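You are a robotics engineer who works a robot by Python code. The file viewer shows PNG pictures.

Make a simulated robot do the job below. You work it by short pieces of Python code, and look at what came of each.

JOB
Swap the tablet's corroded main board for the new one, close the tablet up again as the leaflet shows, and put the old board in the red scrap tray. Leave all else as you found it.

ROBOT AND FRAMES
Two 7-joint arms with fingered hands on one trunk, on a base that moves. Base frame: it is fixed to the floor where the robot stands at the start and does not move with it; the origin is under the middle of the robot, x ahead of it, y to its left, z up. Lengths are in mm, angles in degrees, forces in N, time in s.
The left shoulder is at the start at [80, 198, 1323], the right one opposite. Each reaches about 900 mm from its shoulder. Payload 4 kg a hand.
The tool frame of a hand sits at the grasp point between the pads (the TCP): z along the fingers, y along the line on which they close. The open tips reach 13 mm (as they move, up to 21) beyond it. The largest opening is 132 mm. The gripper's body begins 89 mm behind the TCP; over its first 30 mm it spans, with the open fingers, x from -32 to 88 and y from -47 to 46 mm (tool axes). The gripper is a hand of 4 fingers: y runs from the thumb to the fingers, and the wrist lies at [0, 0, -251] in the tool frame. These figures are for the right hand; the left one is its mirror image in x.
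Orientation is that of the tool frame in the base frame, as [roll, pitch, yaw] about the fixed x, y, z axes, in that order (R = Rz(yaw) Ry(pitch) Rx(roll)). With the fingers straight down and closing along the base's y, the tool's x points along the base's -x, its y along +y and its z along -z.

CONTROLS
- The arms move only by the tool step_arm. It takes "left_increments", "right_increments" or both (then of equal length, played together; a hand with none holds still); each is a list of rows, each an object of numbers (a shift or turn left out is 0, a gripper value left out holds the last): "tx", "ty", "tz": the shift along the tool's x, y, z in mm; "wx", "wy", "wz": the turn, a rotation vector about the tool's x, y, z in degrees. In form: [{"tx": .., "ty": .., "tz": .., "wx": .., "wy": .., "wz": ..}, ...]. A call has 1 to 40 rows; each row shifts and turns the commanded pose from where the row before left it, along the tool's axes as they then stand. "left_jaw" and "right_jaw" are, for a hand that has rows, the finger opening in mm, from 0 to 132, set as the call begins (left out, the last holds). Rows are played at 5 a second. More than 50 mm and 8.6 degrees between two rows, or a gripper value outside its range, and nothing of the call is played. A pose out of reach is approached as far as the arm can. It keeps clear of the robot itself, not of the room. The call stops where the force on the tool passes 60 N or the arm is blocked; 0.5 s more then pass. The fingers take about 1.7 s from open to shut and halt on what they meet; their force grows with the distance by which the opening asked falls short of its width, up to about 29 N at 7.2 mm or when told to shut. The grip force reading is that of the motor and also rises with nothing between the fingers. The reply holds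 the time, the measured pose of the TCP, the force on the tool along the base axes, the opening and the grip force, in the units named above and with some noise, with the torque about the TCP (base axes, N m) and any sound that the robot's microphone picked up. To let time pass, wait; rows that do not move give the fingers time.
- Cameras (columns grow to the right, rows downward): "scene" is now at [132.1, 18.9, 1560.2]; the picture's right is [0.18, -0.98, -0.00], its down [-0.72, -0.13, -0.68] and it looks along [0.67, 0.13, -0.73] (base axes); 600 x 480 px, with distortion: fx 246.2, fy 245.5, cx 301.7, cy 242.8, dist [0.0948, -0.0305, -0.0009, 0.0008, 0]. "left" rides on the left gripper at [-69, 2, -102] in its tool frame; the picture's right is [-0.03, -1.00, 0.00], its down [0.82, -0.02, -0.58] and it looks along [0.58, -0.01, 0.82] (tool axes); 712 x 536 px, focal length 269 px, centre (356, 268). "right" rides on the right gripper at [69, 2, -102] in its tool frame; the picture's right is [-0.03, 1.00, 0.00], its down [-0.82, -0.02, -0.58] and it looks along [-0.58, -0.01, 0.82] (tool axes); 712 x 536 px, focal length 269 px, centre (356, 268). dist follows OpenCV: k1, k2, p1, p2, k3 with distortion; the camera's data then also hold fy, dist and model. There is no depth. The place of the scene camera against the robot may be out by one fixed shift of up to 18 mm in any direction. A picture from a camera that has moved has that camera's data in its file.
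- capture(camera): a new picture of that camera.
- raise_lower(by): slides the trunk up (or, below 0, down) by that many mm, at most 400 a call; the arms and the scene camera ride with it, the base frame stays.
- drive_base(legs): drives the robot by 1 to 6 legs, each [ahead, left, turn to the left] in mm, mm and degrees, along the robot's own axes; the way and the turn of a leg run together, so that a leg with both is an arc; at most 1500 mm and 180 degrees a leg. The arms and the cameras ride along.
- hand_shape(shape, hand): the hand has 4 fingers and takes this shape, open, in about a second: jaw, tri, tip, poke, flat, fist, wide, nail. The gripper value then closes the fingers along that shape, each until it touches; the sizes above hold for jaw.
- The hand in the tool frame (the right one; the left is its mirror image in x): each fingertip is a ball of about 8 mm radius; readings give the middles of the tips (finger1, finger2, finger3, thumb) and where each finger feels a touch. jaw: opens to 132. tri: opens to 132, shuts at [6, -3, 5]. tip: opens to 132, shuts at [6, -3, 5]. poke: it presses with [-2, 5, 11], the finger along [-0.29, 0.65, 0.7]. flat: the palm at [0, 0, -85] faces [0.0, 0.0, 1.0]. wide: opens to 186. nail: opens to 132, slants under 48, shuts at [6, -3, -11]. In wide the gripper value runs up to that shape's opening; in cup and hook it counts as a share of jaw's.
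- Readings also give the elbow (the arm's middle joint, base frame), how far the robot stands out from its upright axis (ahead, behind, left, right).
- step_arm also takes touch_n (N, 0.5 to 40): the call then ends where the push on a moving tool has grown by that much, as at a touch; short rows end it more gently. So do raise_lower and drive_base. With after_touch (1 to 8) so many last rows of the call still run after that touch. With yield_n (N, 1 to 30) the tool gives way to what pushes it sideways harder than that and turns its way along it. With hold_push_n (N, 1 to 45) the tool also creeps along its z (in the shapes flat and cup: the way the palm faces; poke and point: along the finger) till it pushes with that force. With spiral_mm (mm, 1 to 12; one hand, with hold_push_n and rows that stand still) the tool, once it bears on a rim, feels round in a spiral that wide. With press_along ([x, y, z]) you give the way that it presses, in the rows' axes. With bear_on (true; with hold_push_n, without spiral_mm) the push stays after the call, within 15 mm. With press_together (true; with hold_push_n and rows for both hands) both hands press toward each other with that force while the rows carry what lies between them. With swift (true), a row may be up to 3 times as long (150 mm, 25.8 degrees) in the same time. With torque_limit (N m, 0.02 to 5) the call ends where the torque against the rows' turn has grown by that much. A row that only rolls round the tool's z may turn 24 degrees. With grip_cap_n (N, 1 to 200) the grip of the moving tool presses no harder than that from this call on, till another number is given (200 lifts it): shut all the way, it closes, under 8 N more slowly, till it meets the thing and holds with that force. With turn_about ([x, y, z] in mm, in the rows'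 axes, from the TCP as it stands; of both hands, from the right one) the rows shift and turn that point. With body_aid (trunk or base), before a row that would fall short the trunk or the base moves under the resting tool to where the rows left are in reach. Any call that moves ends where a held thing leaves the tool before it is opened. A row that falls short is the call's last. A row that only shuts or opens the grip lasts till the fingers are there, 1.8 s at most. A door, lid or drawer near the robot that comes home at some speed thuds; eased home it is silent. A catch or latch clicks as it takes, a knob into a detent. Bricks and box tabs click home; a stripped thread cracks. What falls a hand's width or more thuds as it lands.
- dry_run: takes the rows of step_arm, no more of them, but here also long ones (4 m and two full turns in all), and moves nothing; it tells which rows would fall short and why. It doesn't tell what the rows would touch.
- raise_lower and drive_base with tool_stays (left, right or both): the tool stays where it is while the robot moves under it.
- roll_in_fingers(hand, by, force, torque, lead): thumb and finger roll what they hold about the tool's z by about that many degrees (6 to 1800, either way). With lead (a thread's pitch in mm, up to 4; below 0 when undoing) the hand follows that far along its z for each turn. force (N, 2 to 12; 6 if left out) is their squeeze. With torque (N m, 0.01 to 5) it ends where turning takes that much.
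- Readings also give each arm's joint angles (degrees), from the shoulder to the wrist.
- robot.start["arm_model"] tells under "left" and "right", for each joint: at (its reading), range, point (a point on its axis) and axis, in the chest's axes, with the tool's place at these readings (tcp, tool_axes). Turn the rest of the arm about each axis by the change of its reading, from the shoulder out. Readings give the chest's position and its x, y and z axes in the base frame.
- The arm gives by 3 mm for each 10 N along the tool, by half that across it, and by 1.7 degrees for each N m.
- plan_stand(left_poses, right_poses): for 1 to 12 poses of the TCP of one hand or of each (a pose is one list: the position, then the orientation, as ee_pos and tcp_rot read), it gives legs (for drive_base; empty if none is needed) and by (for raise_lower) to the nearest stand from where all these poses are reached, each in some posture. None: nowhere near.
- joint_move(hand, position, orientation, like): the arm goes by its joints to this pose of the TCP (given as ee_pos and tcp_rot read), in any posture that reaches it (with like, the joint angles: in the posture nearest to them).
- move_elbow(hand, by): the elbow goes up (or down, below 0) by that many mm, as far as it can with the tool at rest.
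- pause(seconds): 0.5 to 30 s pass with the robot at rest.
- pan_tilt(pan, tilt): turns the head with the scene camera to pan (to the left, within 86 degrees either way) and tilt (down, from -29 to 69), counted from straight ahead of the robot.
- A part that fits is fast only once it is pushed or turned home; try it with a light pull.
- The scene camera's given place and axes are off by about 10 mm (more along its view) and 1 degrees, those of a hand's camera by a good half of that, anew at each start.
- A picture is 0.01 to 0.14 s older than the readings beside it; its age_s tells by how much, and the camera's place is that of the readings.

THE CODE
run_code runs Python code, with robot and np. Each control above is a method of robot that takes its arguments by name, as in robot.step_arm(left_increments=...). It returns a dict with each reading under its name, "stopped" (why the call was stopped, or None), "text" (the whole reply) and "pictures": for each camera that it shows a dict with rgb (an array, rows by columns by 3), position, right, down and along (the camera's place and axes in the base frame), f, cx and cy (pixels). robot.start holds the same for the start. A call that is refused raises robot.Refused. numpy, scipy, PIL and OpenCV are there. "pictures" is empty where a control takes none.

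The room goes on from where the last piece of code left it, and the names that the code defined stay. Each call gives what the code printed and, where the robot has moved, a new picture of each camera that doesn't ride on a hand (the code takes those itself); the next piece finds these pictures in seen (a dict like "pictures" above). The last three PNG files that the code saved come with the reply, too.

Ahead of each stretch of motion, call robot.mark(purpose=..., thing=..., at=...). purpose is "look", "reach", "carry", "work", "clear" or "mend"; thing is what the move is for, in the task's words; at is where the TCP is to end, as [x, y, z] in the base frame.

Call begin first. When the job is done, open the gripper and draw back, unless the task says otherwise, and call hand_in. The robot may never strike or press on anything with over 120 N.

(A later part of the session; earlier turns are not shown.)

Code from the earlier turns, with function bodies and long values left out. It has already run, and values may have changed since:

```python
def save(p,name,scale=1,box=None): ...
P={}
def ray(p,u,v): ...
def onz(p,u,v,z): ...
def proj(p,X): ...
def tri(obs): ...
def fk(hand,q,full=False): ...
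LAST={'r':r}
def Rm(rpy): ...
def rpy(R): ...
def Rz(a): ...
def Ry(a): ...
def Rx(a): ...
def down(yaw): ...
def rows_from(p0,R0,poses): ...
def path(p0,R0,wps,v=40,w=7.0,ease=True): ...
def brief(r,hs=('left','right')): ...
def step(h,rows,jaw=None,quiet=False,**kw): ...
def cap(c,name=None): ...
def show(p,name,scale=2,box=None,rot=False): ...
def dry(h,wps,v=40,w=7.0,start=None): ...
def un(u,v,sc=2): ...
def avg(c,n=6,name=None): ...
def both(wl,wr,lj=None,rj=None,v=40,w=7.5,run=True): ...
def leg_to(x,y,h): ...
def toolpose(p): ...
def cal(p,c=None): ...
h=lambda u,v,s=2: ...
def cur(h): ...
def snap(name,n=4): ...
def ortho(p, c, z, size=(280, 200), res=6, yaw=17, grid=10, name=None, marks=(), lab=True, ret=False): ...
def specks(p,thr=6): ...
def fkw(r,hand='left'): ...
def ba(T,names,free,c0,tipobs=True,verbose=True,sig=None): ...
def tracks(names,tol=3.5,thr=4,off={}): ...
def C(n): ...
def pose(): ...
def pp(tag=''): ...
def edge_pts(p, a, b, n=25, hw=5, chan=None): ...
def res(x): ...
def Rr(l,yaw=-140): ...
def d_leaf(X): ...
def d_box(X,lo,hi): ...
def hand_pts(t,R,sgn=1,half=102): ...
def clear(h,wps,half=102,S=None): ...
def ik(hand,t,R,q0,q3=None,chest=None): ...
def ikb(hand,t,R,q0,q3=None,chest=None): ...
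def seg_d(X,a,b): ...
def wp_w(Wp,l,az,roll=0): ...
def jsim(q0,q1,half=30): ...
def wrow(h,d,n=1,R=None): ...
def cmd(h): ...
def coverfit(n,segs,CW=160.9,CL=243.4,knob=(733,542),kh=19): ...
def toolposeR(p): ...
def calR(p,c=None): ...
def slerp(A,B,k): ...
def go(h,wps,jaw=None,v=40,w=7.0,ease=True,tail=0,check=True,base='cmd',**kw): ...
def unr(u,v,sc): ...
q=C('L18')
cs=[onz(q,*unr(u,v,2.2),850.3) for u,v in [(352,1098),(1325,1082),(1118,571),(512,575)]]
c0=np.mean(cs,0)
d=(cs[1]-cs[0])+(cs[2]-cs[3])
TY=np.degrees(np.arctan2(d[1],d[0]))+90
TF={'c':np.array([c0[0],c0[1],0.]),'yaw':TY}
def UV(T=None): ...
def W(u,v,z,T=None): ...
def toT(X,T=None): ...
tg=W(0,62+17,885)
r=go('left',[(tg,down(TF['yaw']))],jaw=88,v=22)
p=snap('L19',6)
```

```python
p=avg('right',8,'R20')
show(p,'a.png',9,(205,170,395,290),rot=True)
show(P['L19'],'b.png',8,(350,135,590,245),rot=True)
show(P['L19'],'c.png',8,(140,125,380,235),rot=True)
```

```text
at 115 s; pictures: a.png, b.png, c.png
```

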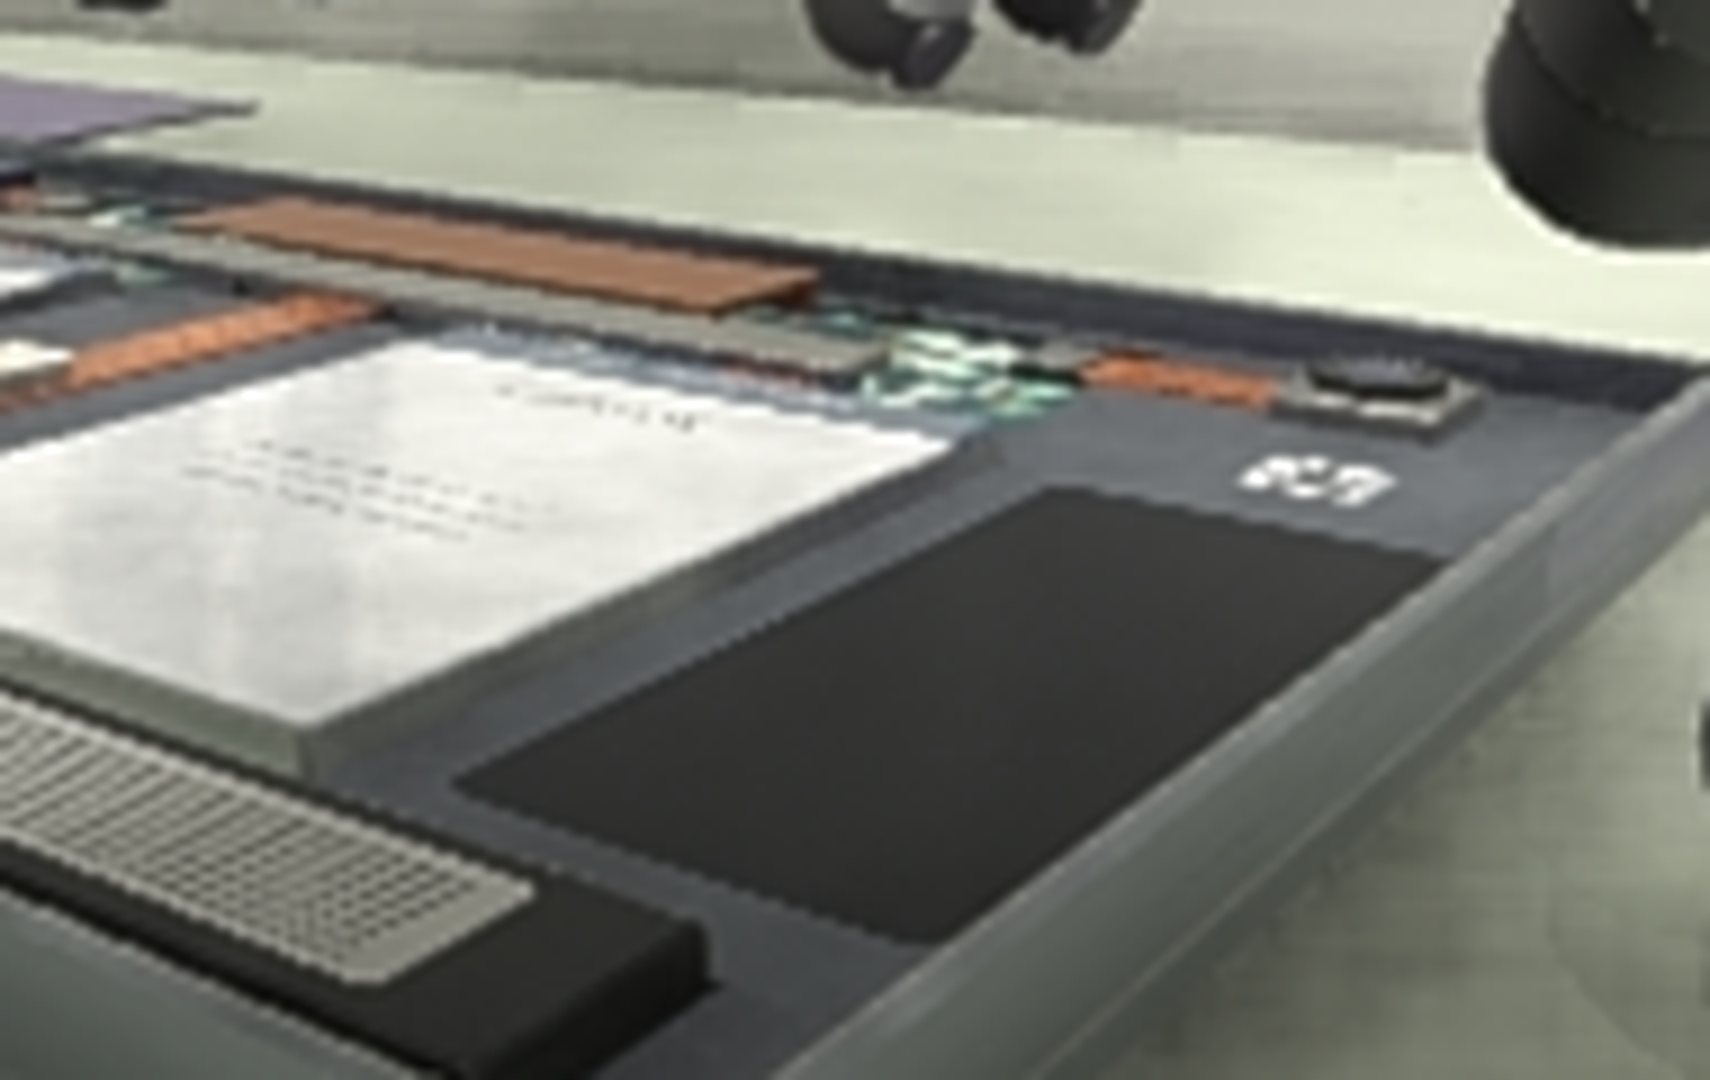

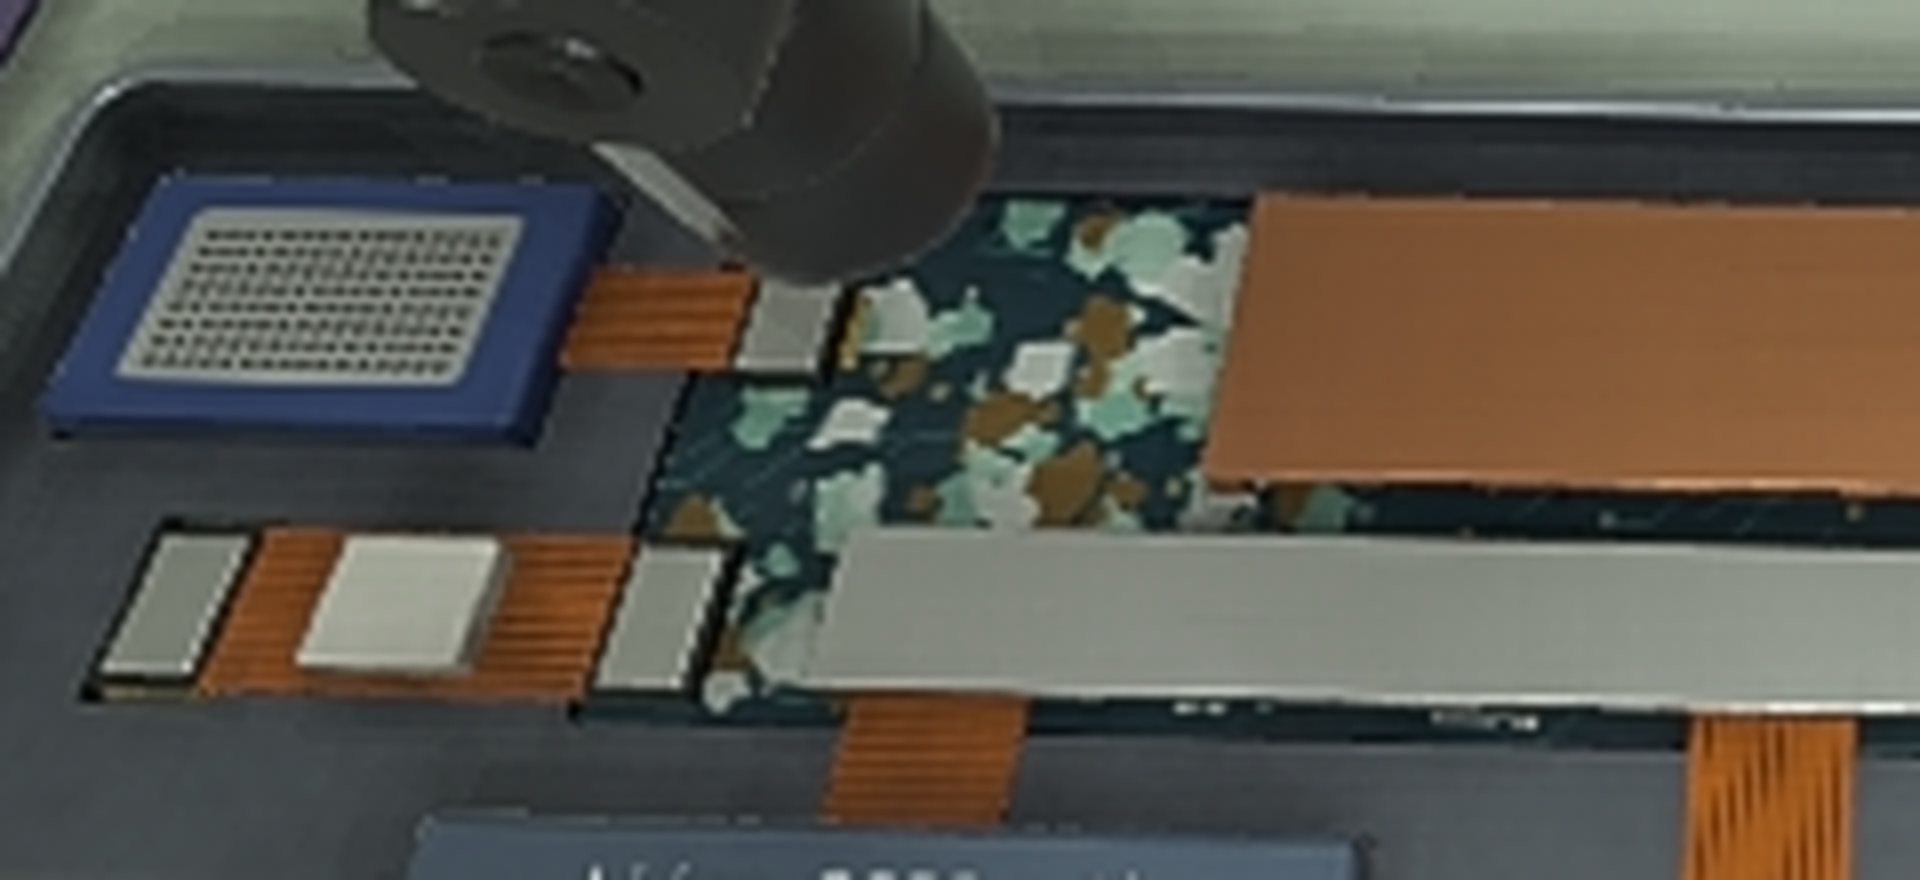

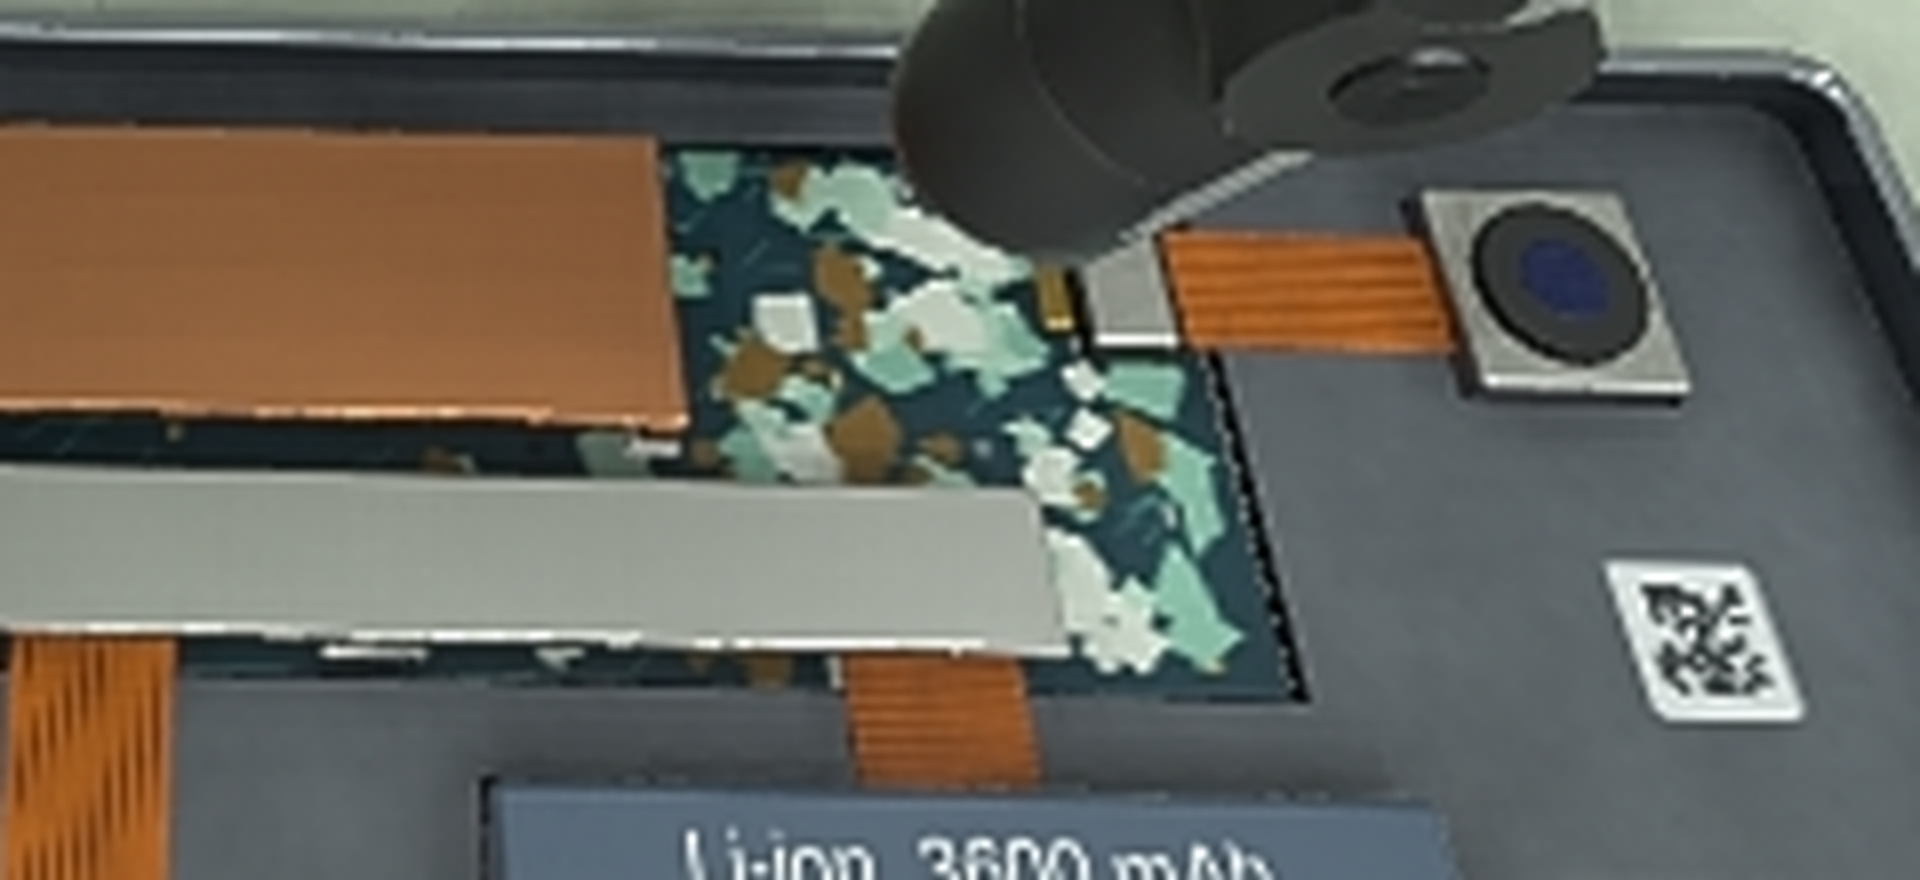

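```python
RH=Rr(45,220.5)
def holder_tcp(u,v,z): return W(u,v,z+8.3)-RH@np.array([18,0,5.])
tg=holder_tcp(94,-8,845); print(tg)
robot.mark(purpose="work",thing="tablet's frame",at=tg.tolist())
r=go('right',[([778,-121,888],RH),(tg+[0,0,16],RH)],jaw=0,v=9,tail=2,grip_cap_n=6); print(r['right_fingertips'])
p=avg('right',3,'R21'); show(p,'a.png',2,rot=True)
p=snap('L20',4); show(p,'b.png',2,rot=True)
```

```text
[ 838.41 -122.5   869.56]
right pos [839.9, -120.1, 885.8] rot [-179.8, 44.8, -139.4] F [-0.3, 0.0, -0.4] T [0.03, -0.04, -0.02] w 55.2 gf 0.1 q [-42.3, 42.1, 13.6, 27.6, 48.3, -57.5, -125.0] elbow [403.6, -259.0, 1137.4]
t 118.0 stopped None ["right joints allow a turn about the tool's z of: [300.0, -50.0]"]
[[17.8, 32.8, 5.2], [-17.1, 34.4, 5.4], [-18.2, -33.6, 4.5], [17.7, -37.7, 5.1]]
at 120 s; pictures: scene, a.png, b.png
```

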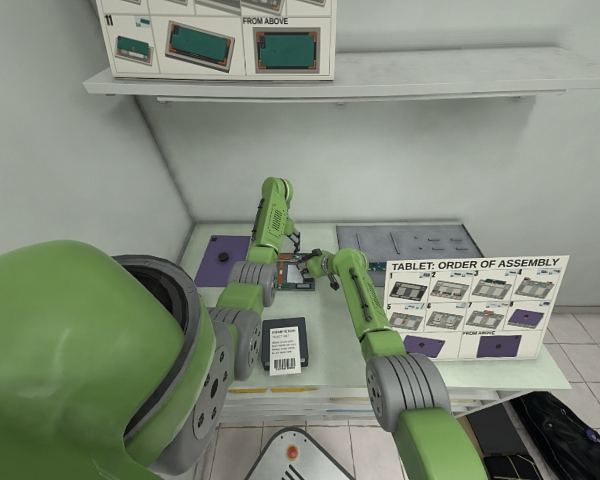

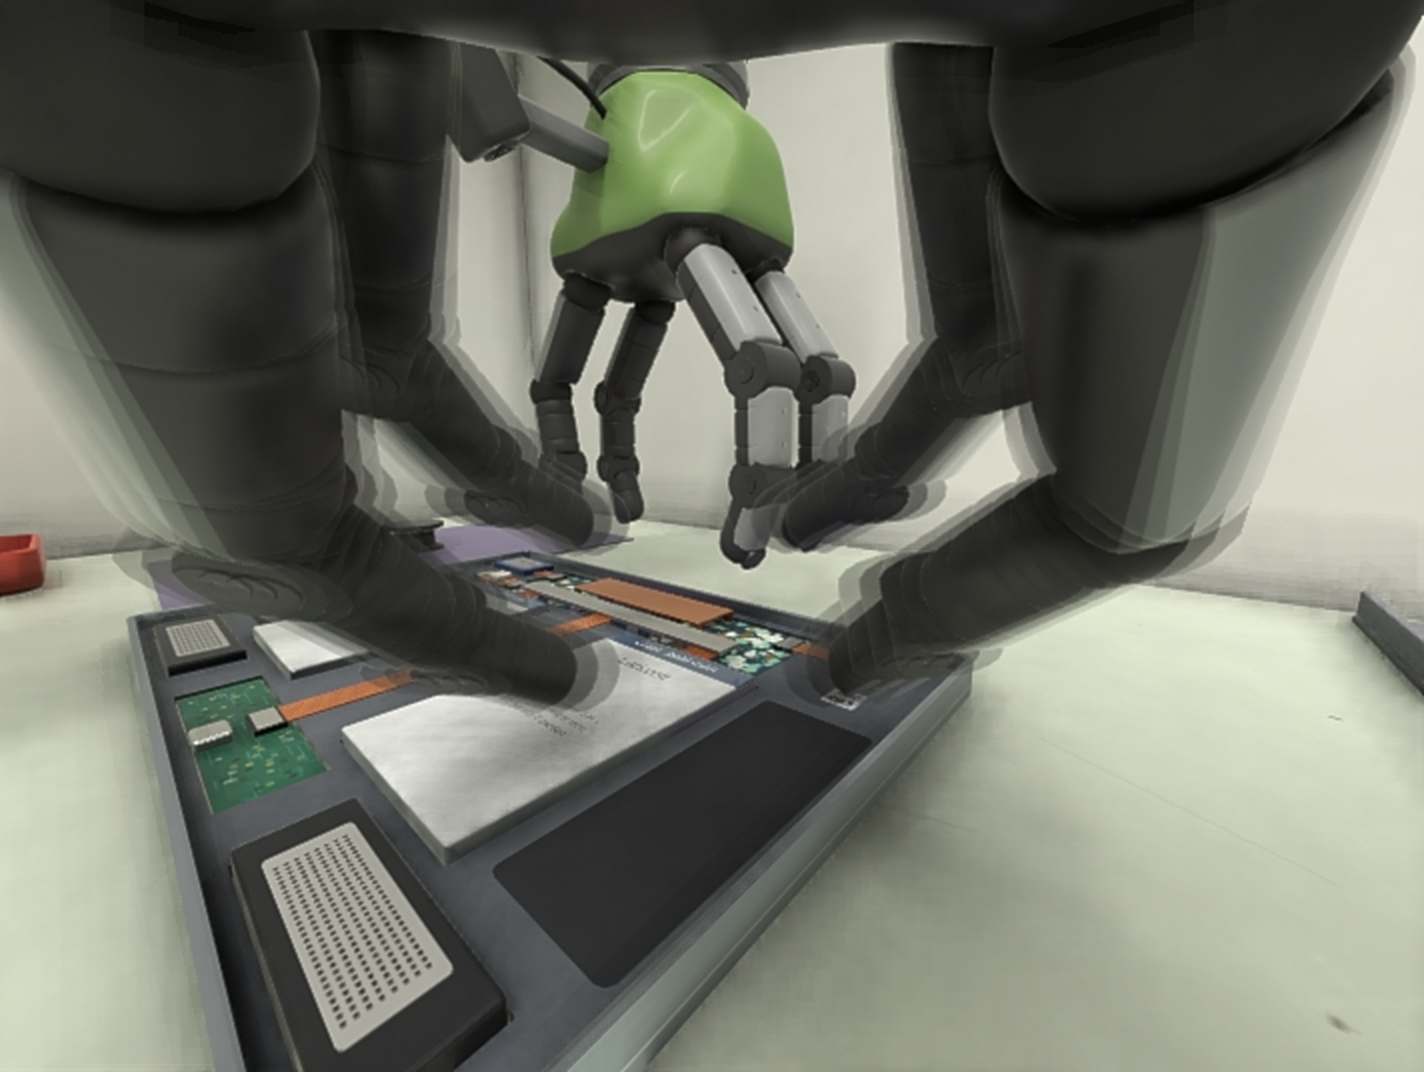

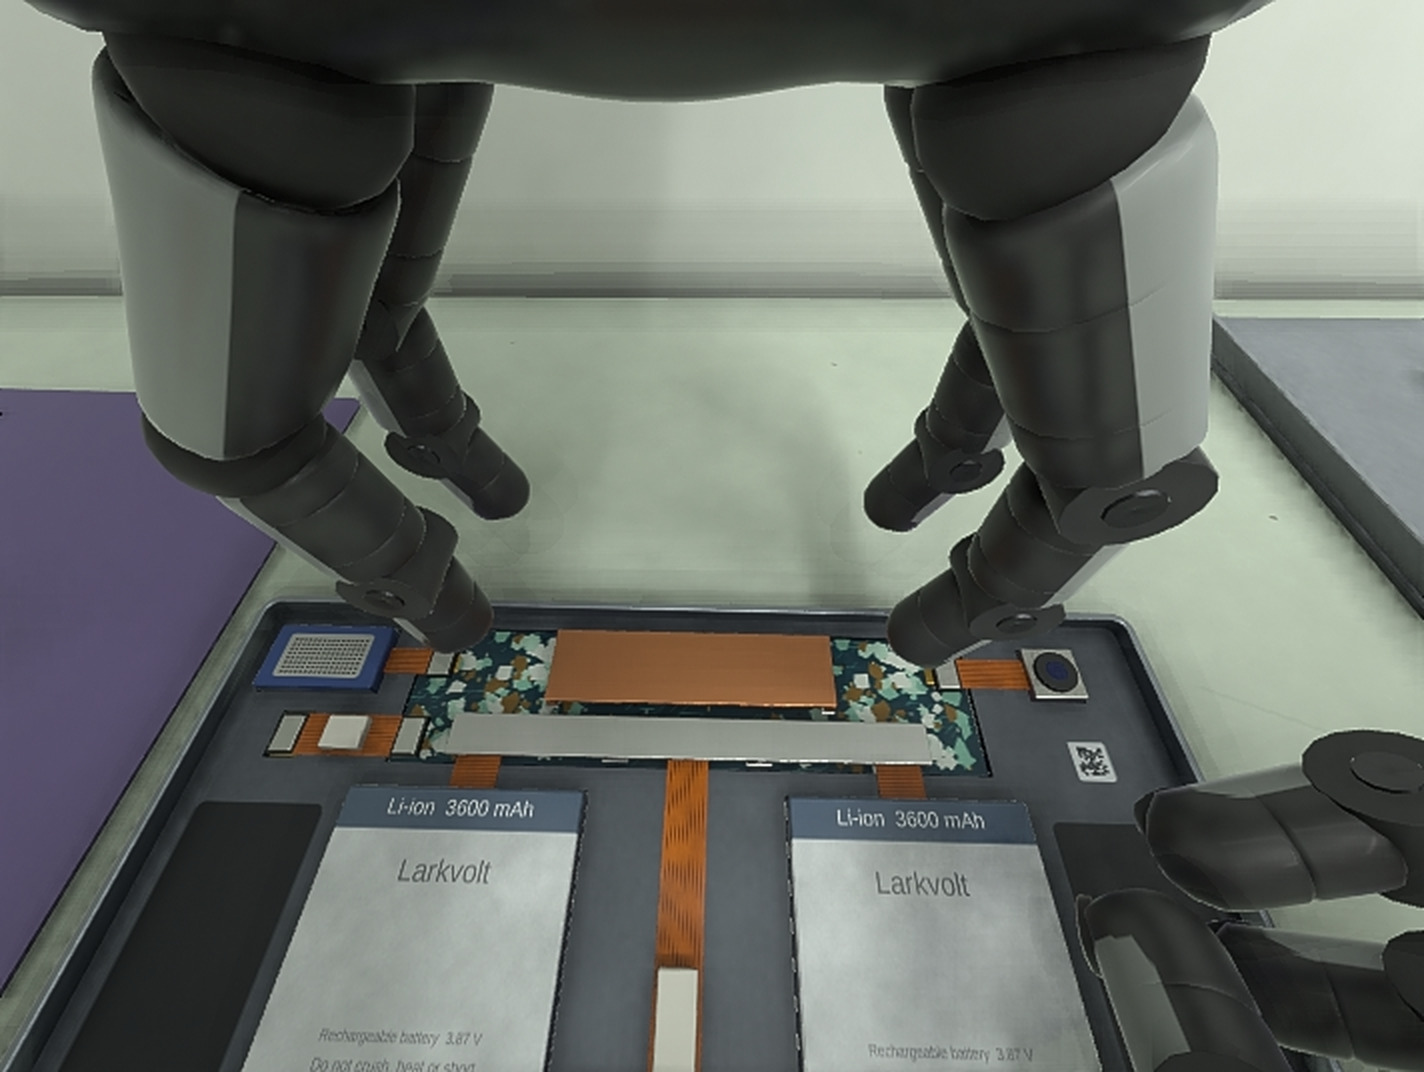

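```python
p=avg('right',3,'R21'); show(p,'a.png',2,rot=True)
p=snap('L20',4); show(p,'b.png',2,rot=True)
print(robot.dry_run(right_increments=[{}])['text'])
```

```text
every row is in reach
right fingertips at the last pose, as now bent (base frame): [[826.0, -121.0, 869.0], [845.0, -104.0, 894.0], [857.0, -118.0, 894.0], [839.0, -137.0, 870.0]]
at 120 s; pictures: scene, a.png, b.png
```

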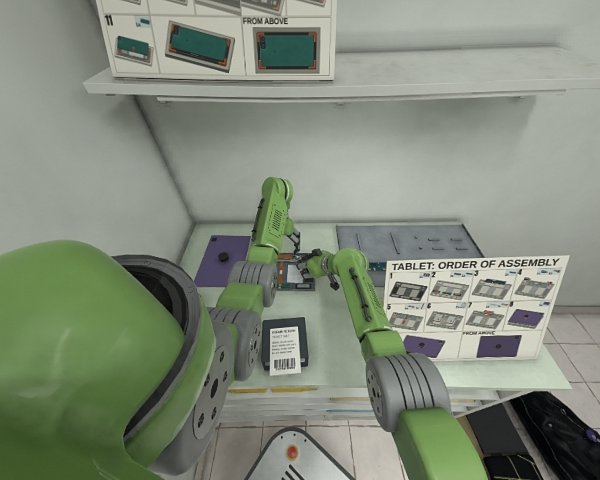

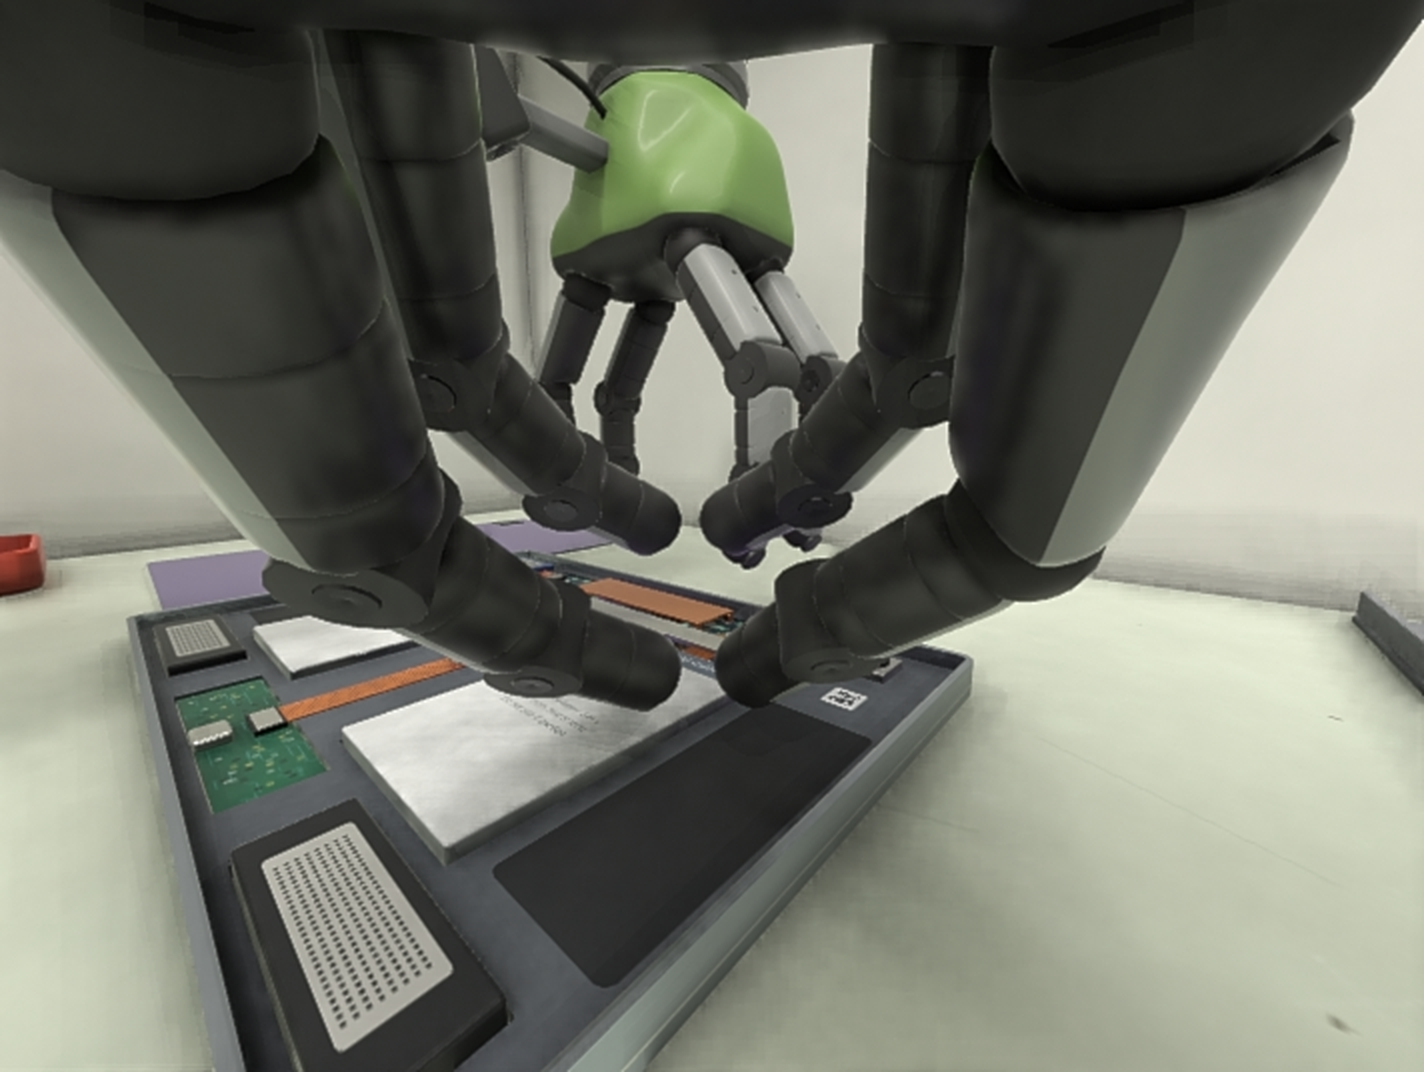

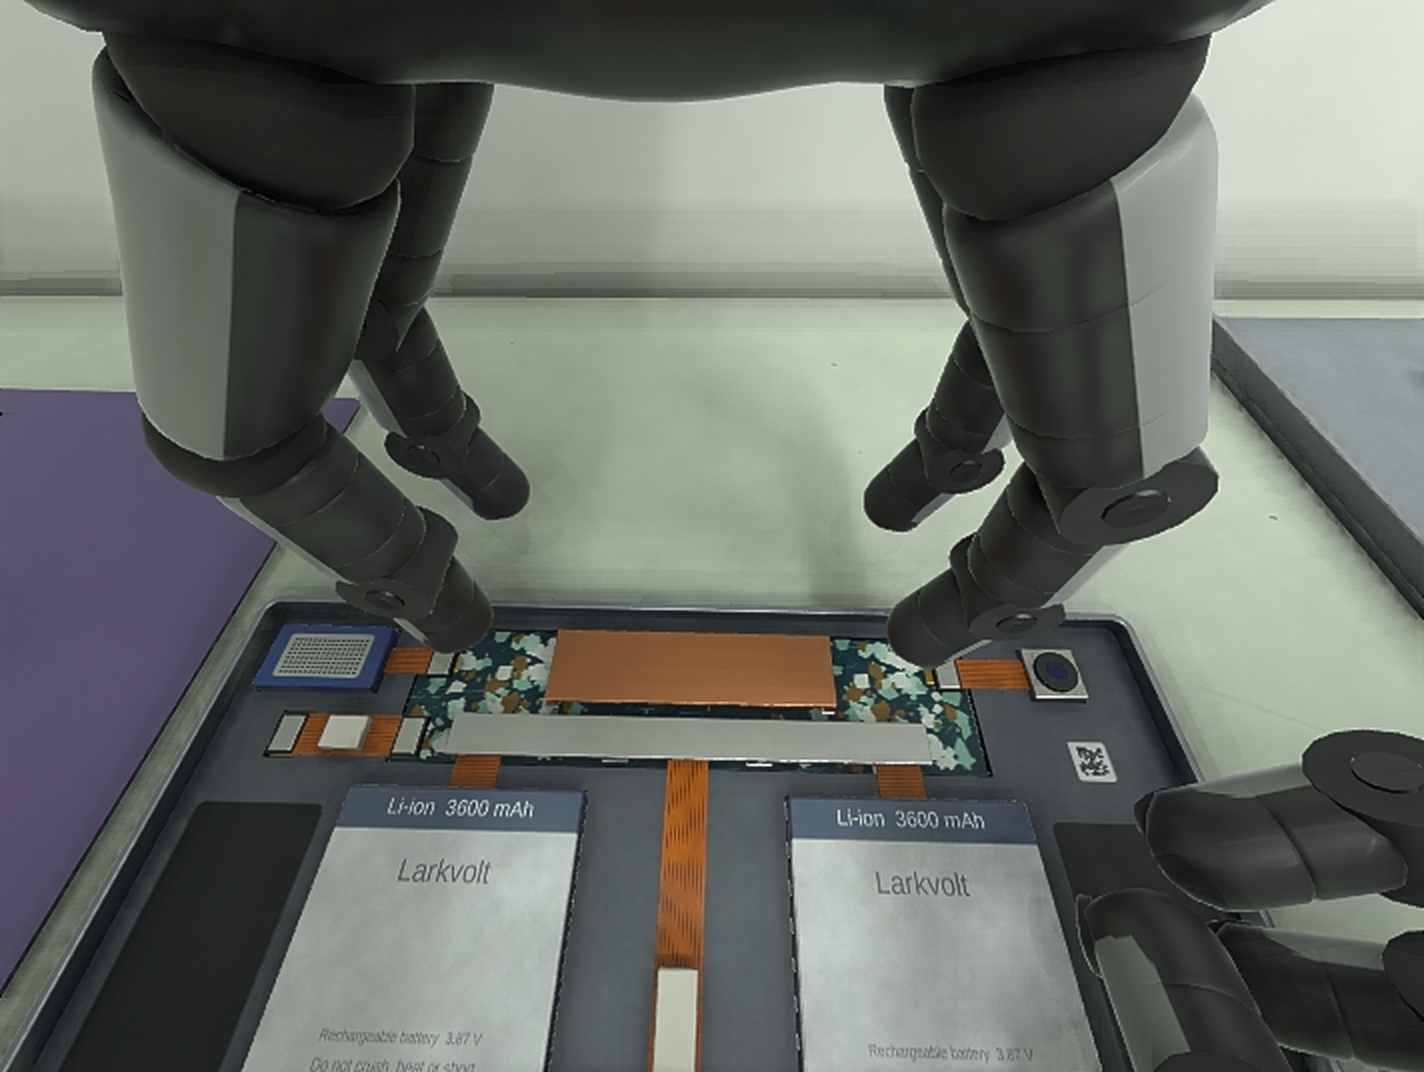

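```python
DN=(RH.T@np.array([0,0,-1.])).tolist()
r=step('right',wrow('right',[0,0,-14],3,RH))
r=step('right',[{}]*6,hold_push_n=12,press_along=DN,bear_on=True); print(r['right_fingertips'],r.get('right_touch'),r.get('right_mean force'))
p=avg('right',4,'R22'); show(p,'a.png',2,rot=True)
p=snap('L21',4)
```

```text
right pos [838.1, -120.9, 872.1] rot [-179.8, 44.8, -139.4] F [-1.0, 0.1, -0.4] T [0.0, 0.02, 0.0] w 0.2 gf 6.0 q [-42.3, 44.5, 10.1, 25.9, 48.9, -54.7, -128.0] elbow [407.0, -259.9, 1138.6]
t 120.6 stopped None ["right joints allow a turn about the tool's z of: [310.0, -40.0]"]
right pos [840.8, -121.0, 871.9] rot [-179.8, 45.1, -139.5] F [-3.9, 0.4, 12.8] T [-0.06, 0.15, 0.01] w 0.2 gf 5.7 q [-42.2, 46.6, 7.9, 24.7, 49.4, -53.3, -129.4] elbow [410.6, -256.1, 1141.6]
t 122.0 stopped None ["right joints allow a turn about the tool's z of: [310.0, -40.0]"]
[[17.7, 4.0, 4.4], [-18.0, 6.2, 5.9], [-18.4, -5.6, 5.9], [18.1, -7.0, 4.5]] [[21.5, 1.1, 10.0], None, None, None] [-3.03, 0.82, 10.06]
at 122 s; pictures: scene, a.png
```

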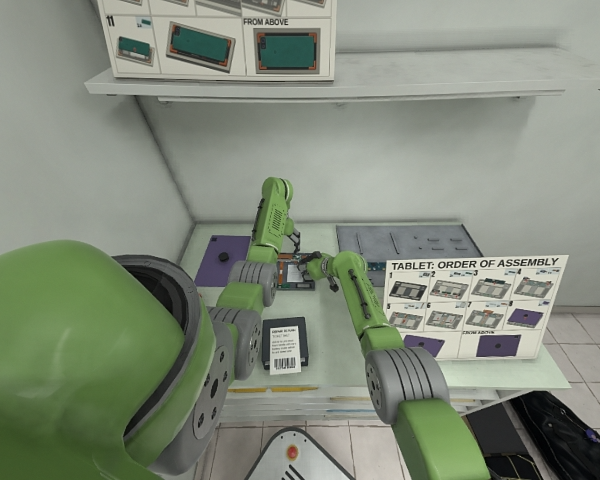

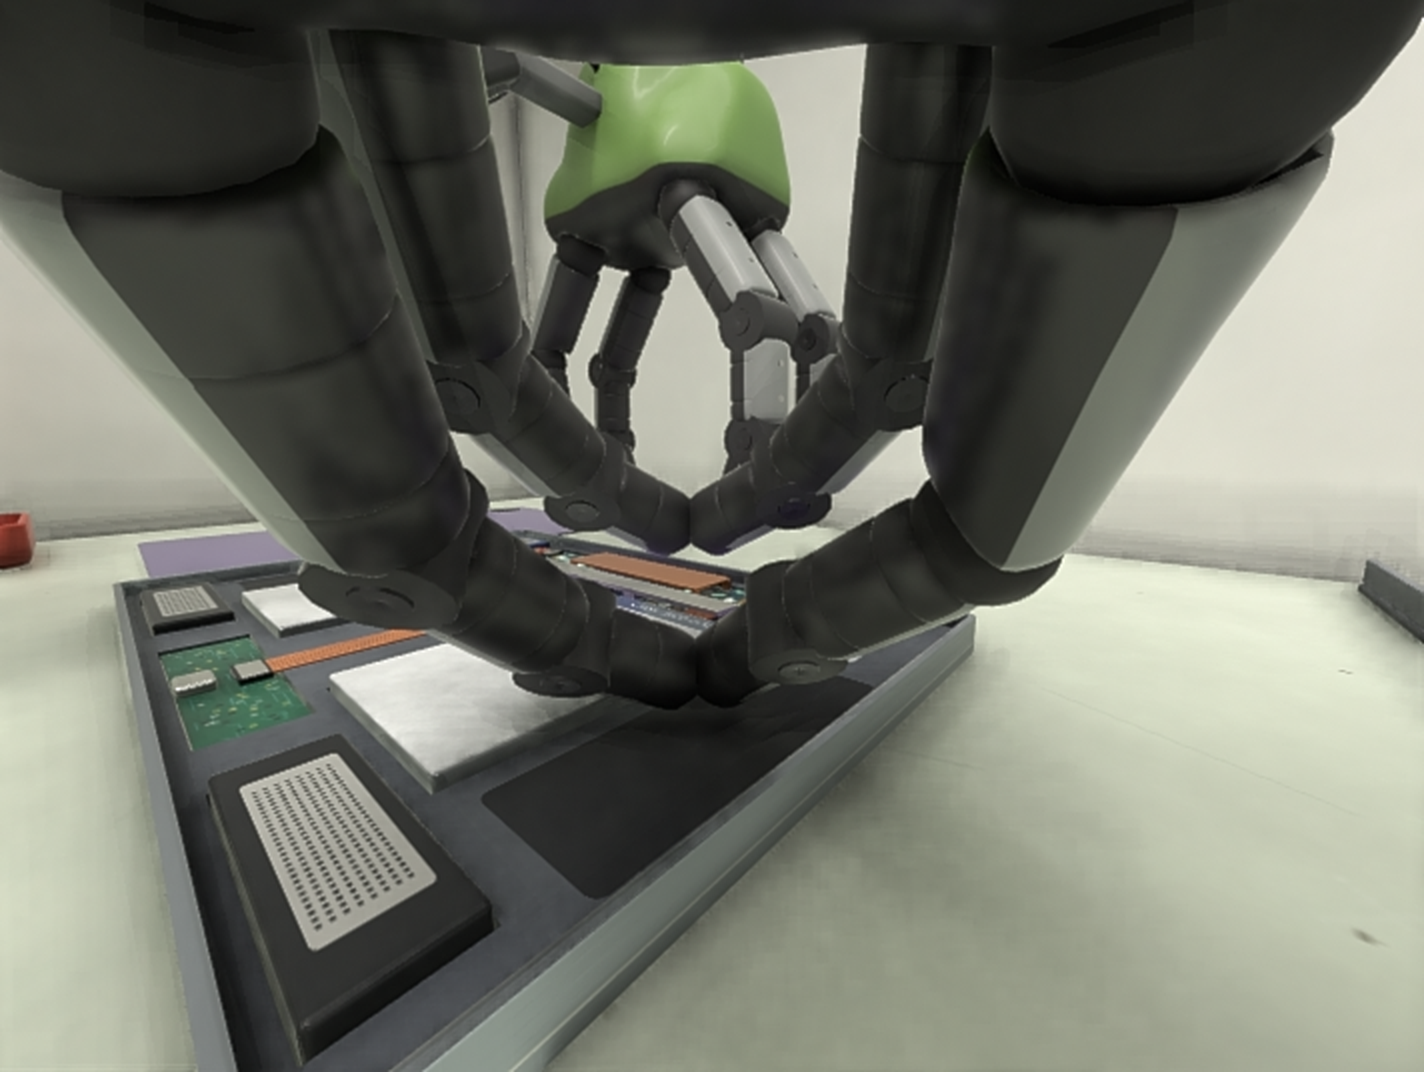

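```python
def orthoT(n,z,box,res=10,name=None,marks=(),grid=5,T=None,ret=False):
    T=T or TF; return ortho(C(n) if isinstance(n,str) else n,T['c'],z,box,res,T['yaw'],grid,name,marks,ret=ret)
def circ(u,v,r_): return [(u+r_*np.cos(k),v+r_*np.sin(k)) for k in np.linspace(0,6.28,30)]
def tipsT(n):
    t,R=toolpose(P[n]); return toT(t+P[n]['tips']@R.T)
tt=tipsT('L21'); print(tt)
orthoT('L21',848.5,(-80,80,25,90),11,'a.png',[circ(a,b,8) for a,b,_ in tt]);
orthoT('L18',848.5,(-80,80,25,90),11,'b.png');
```

```text
[[ 53.11  60.17 878.07]
 [ 51.73  95.18 878.5 ]
 [-51.26  96.32 878.77]
 [-51.69  59.42 879.15]]
at 122 s; pictures: a.png, b.png
```

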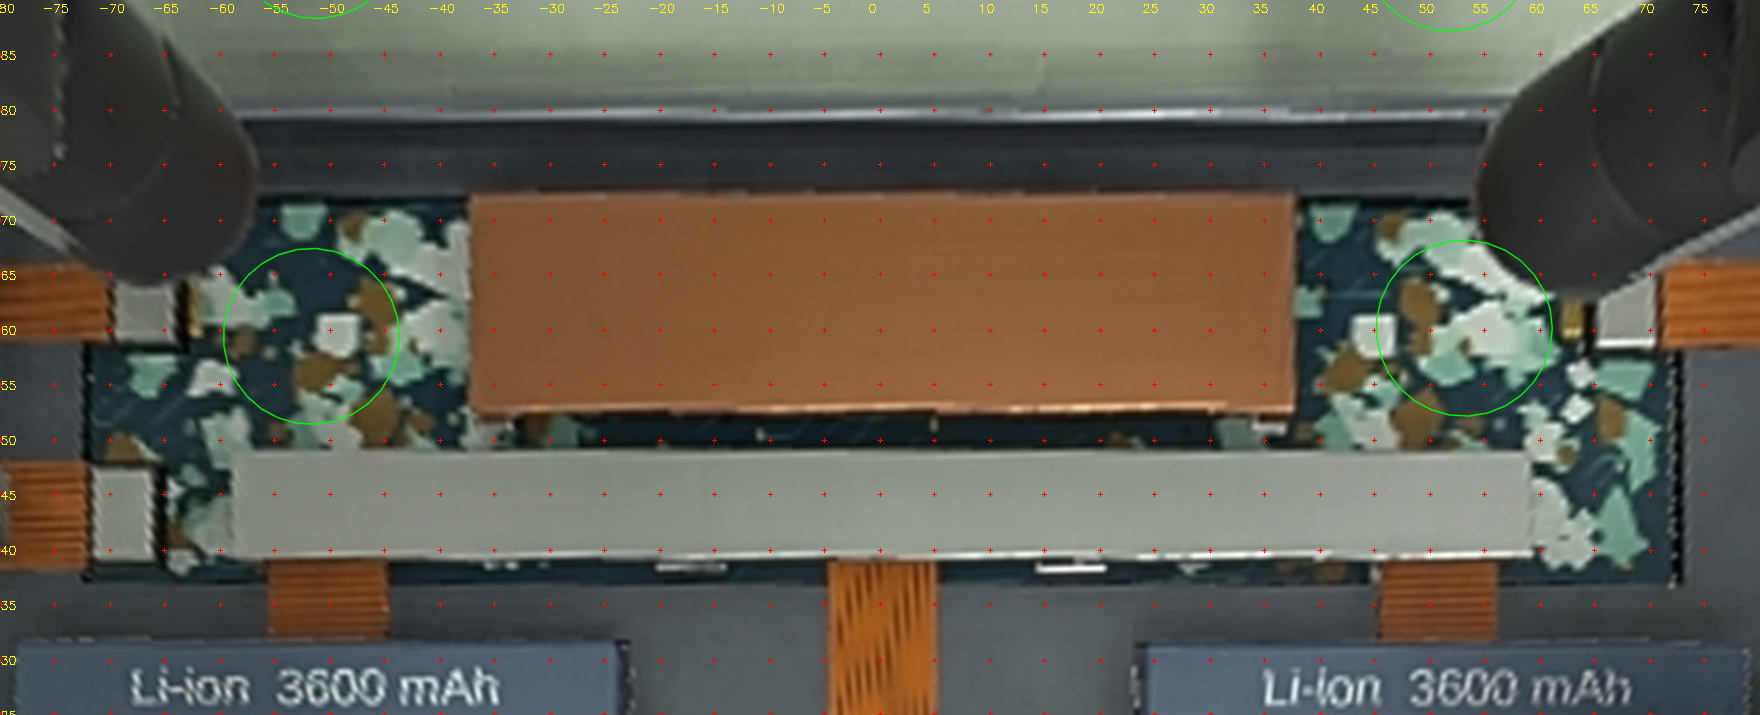

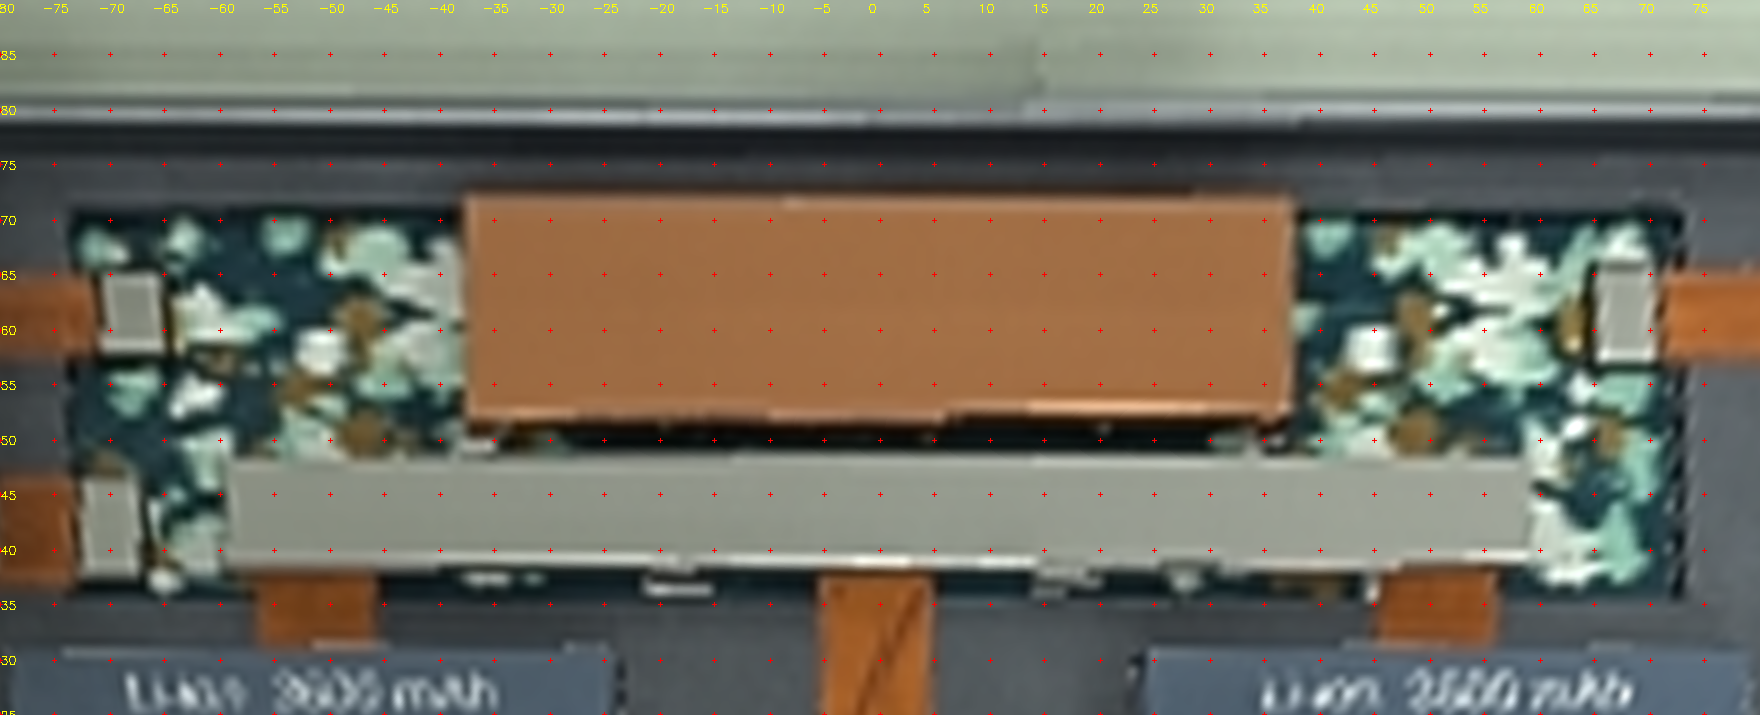

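```python
def rel(du,dv,dz,n=1,h='left'):
    U,V=UV(); return wrow(h,du*U+dv*V+np.array([0,0,dz]),n)
robot.mark(purpose="reach",thing="copper plate",at=W(0,80,860).tolist())
r=step('left',rel(-0.3,1.8,-12,2)+rel(-0.1,0.7,-10,3),jaw=84)
r=step('left',[{}]*4,hold_push_n=3); print(r['left_fingertips'],r.get('left_touch'),r.get('left_mean force')); brief(r,('right',))
p=snap('L22',6); tt=tipsT('L22'); print(tt)
orthoT('L22',849,(-80,80,25,90),11,'a.png',[circ(a,b,8) for a,b,_ in tt]);
p=avg('right',4,'R23'); show(p,'b.png',8,(290,200,460,290),rot=True)
```

```text
left pos [924.2, -38.7, 863.8] rot [-179.9, 0.1, -2.6] F [0.1, 0.5, 0.6] T [0.01, 0.02, 0.02] w 82.8 gf 0.0 q [30.5, 33.9, 16.5, 48.3, 137.6, 122.3, 52.5] elbow [618.4, 0.2, 1101.9]
t 123.3 stopped None ["left joints allow a turn about the tool's z of: [230.0, -120.0]"]
left pos [924.2, -38.1, 859.0] rot [-179.9, 0.0, -2.6] F [-1.3, -1.0, 2.2] T [-0.11, 0.02, -0.04] w 82.8 gf 0.2 q [30.6, 34.3, 15.8, 47.9, 138.3, 121.1, 53.1] elbow [618.4, 0.2, 1101.9]
t 124.4 stopped None ["left joints allow a turn about the tool's z of: [230.0, -120.0]"]
[[-18.1, 50.6, 5.9], [18.2, 50.1, 5.3], [18.7, -48.9, 6.2], [-19.6, -50.3, 5.2]] [[-18.1, 52.4, 14.0], None, None, None] [-0.04, -0.2, -0.03]
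right pos [840.6, -120.9, 871.9] rot [-179.5, 45.1, -139.2] F [-0.8, 0.3, 11.2] T [-0.05, 0.12, -0.02] w 0.2 gf 5.9 q [-42.2, 46.0, 8.2, 25.9, 49.1, -54.1, -128.6] elbow [410.6, -258.9, 1138.1]
t 124.4 stopped None ["left joints allow a turn about the tool's z of: [230.0, -120.0]"]
[[ 50.54  63.41 852.68]
 [ 50.28  99.72 853.27]
 [-48.71 100.88 852.6 ]
 [-50.37  62.59 853.61]]
at 124 s; pictures: scene, a.png, b.png
```

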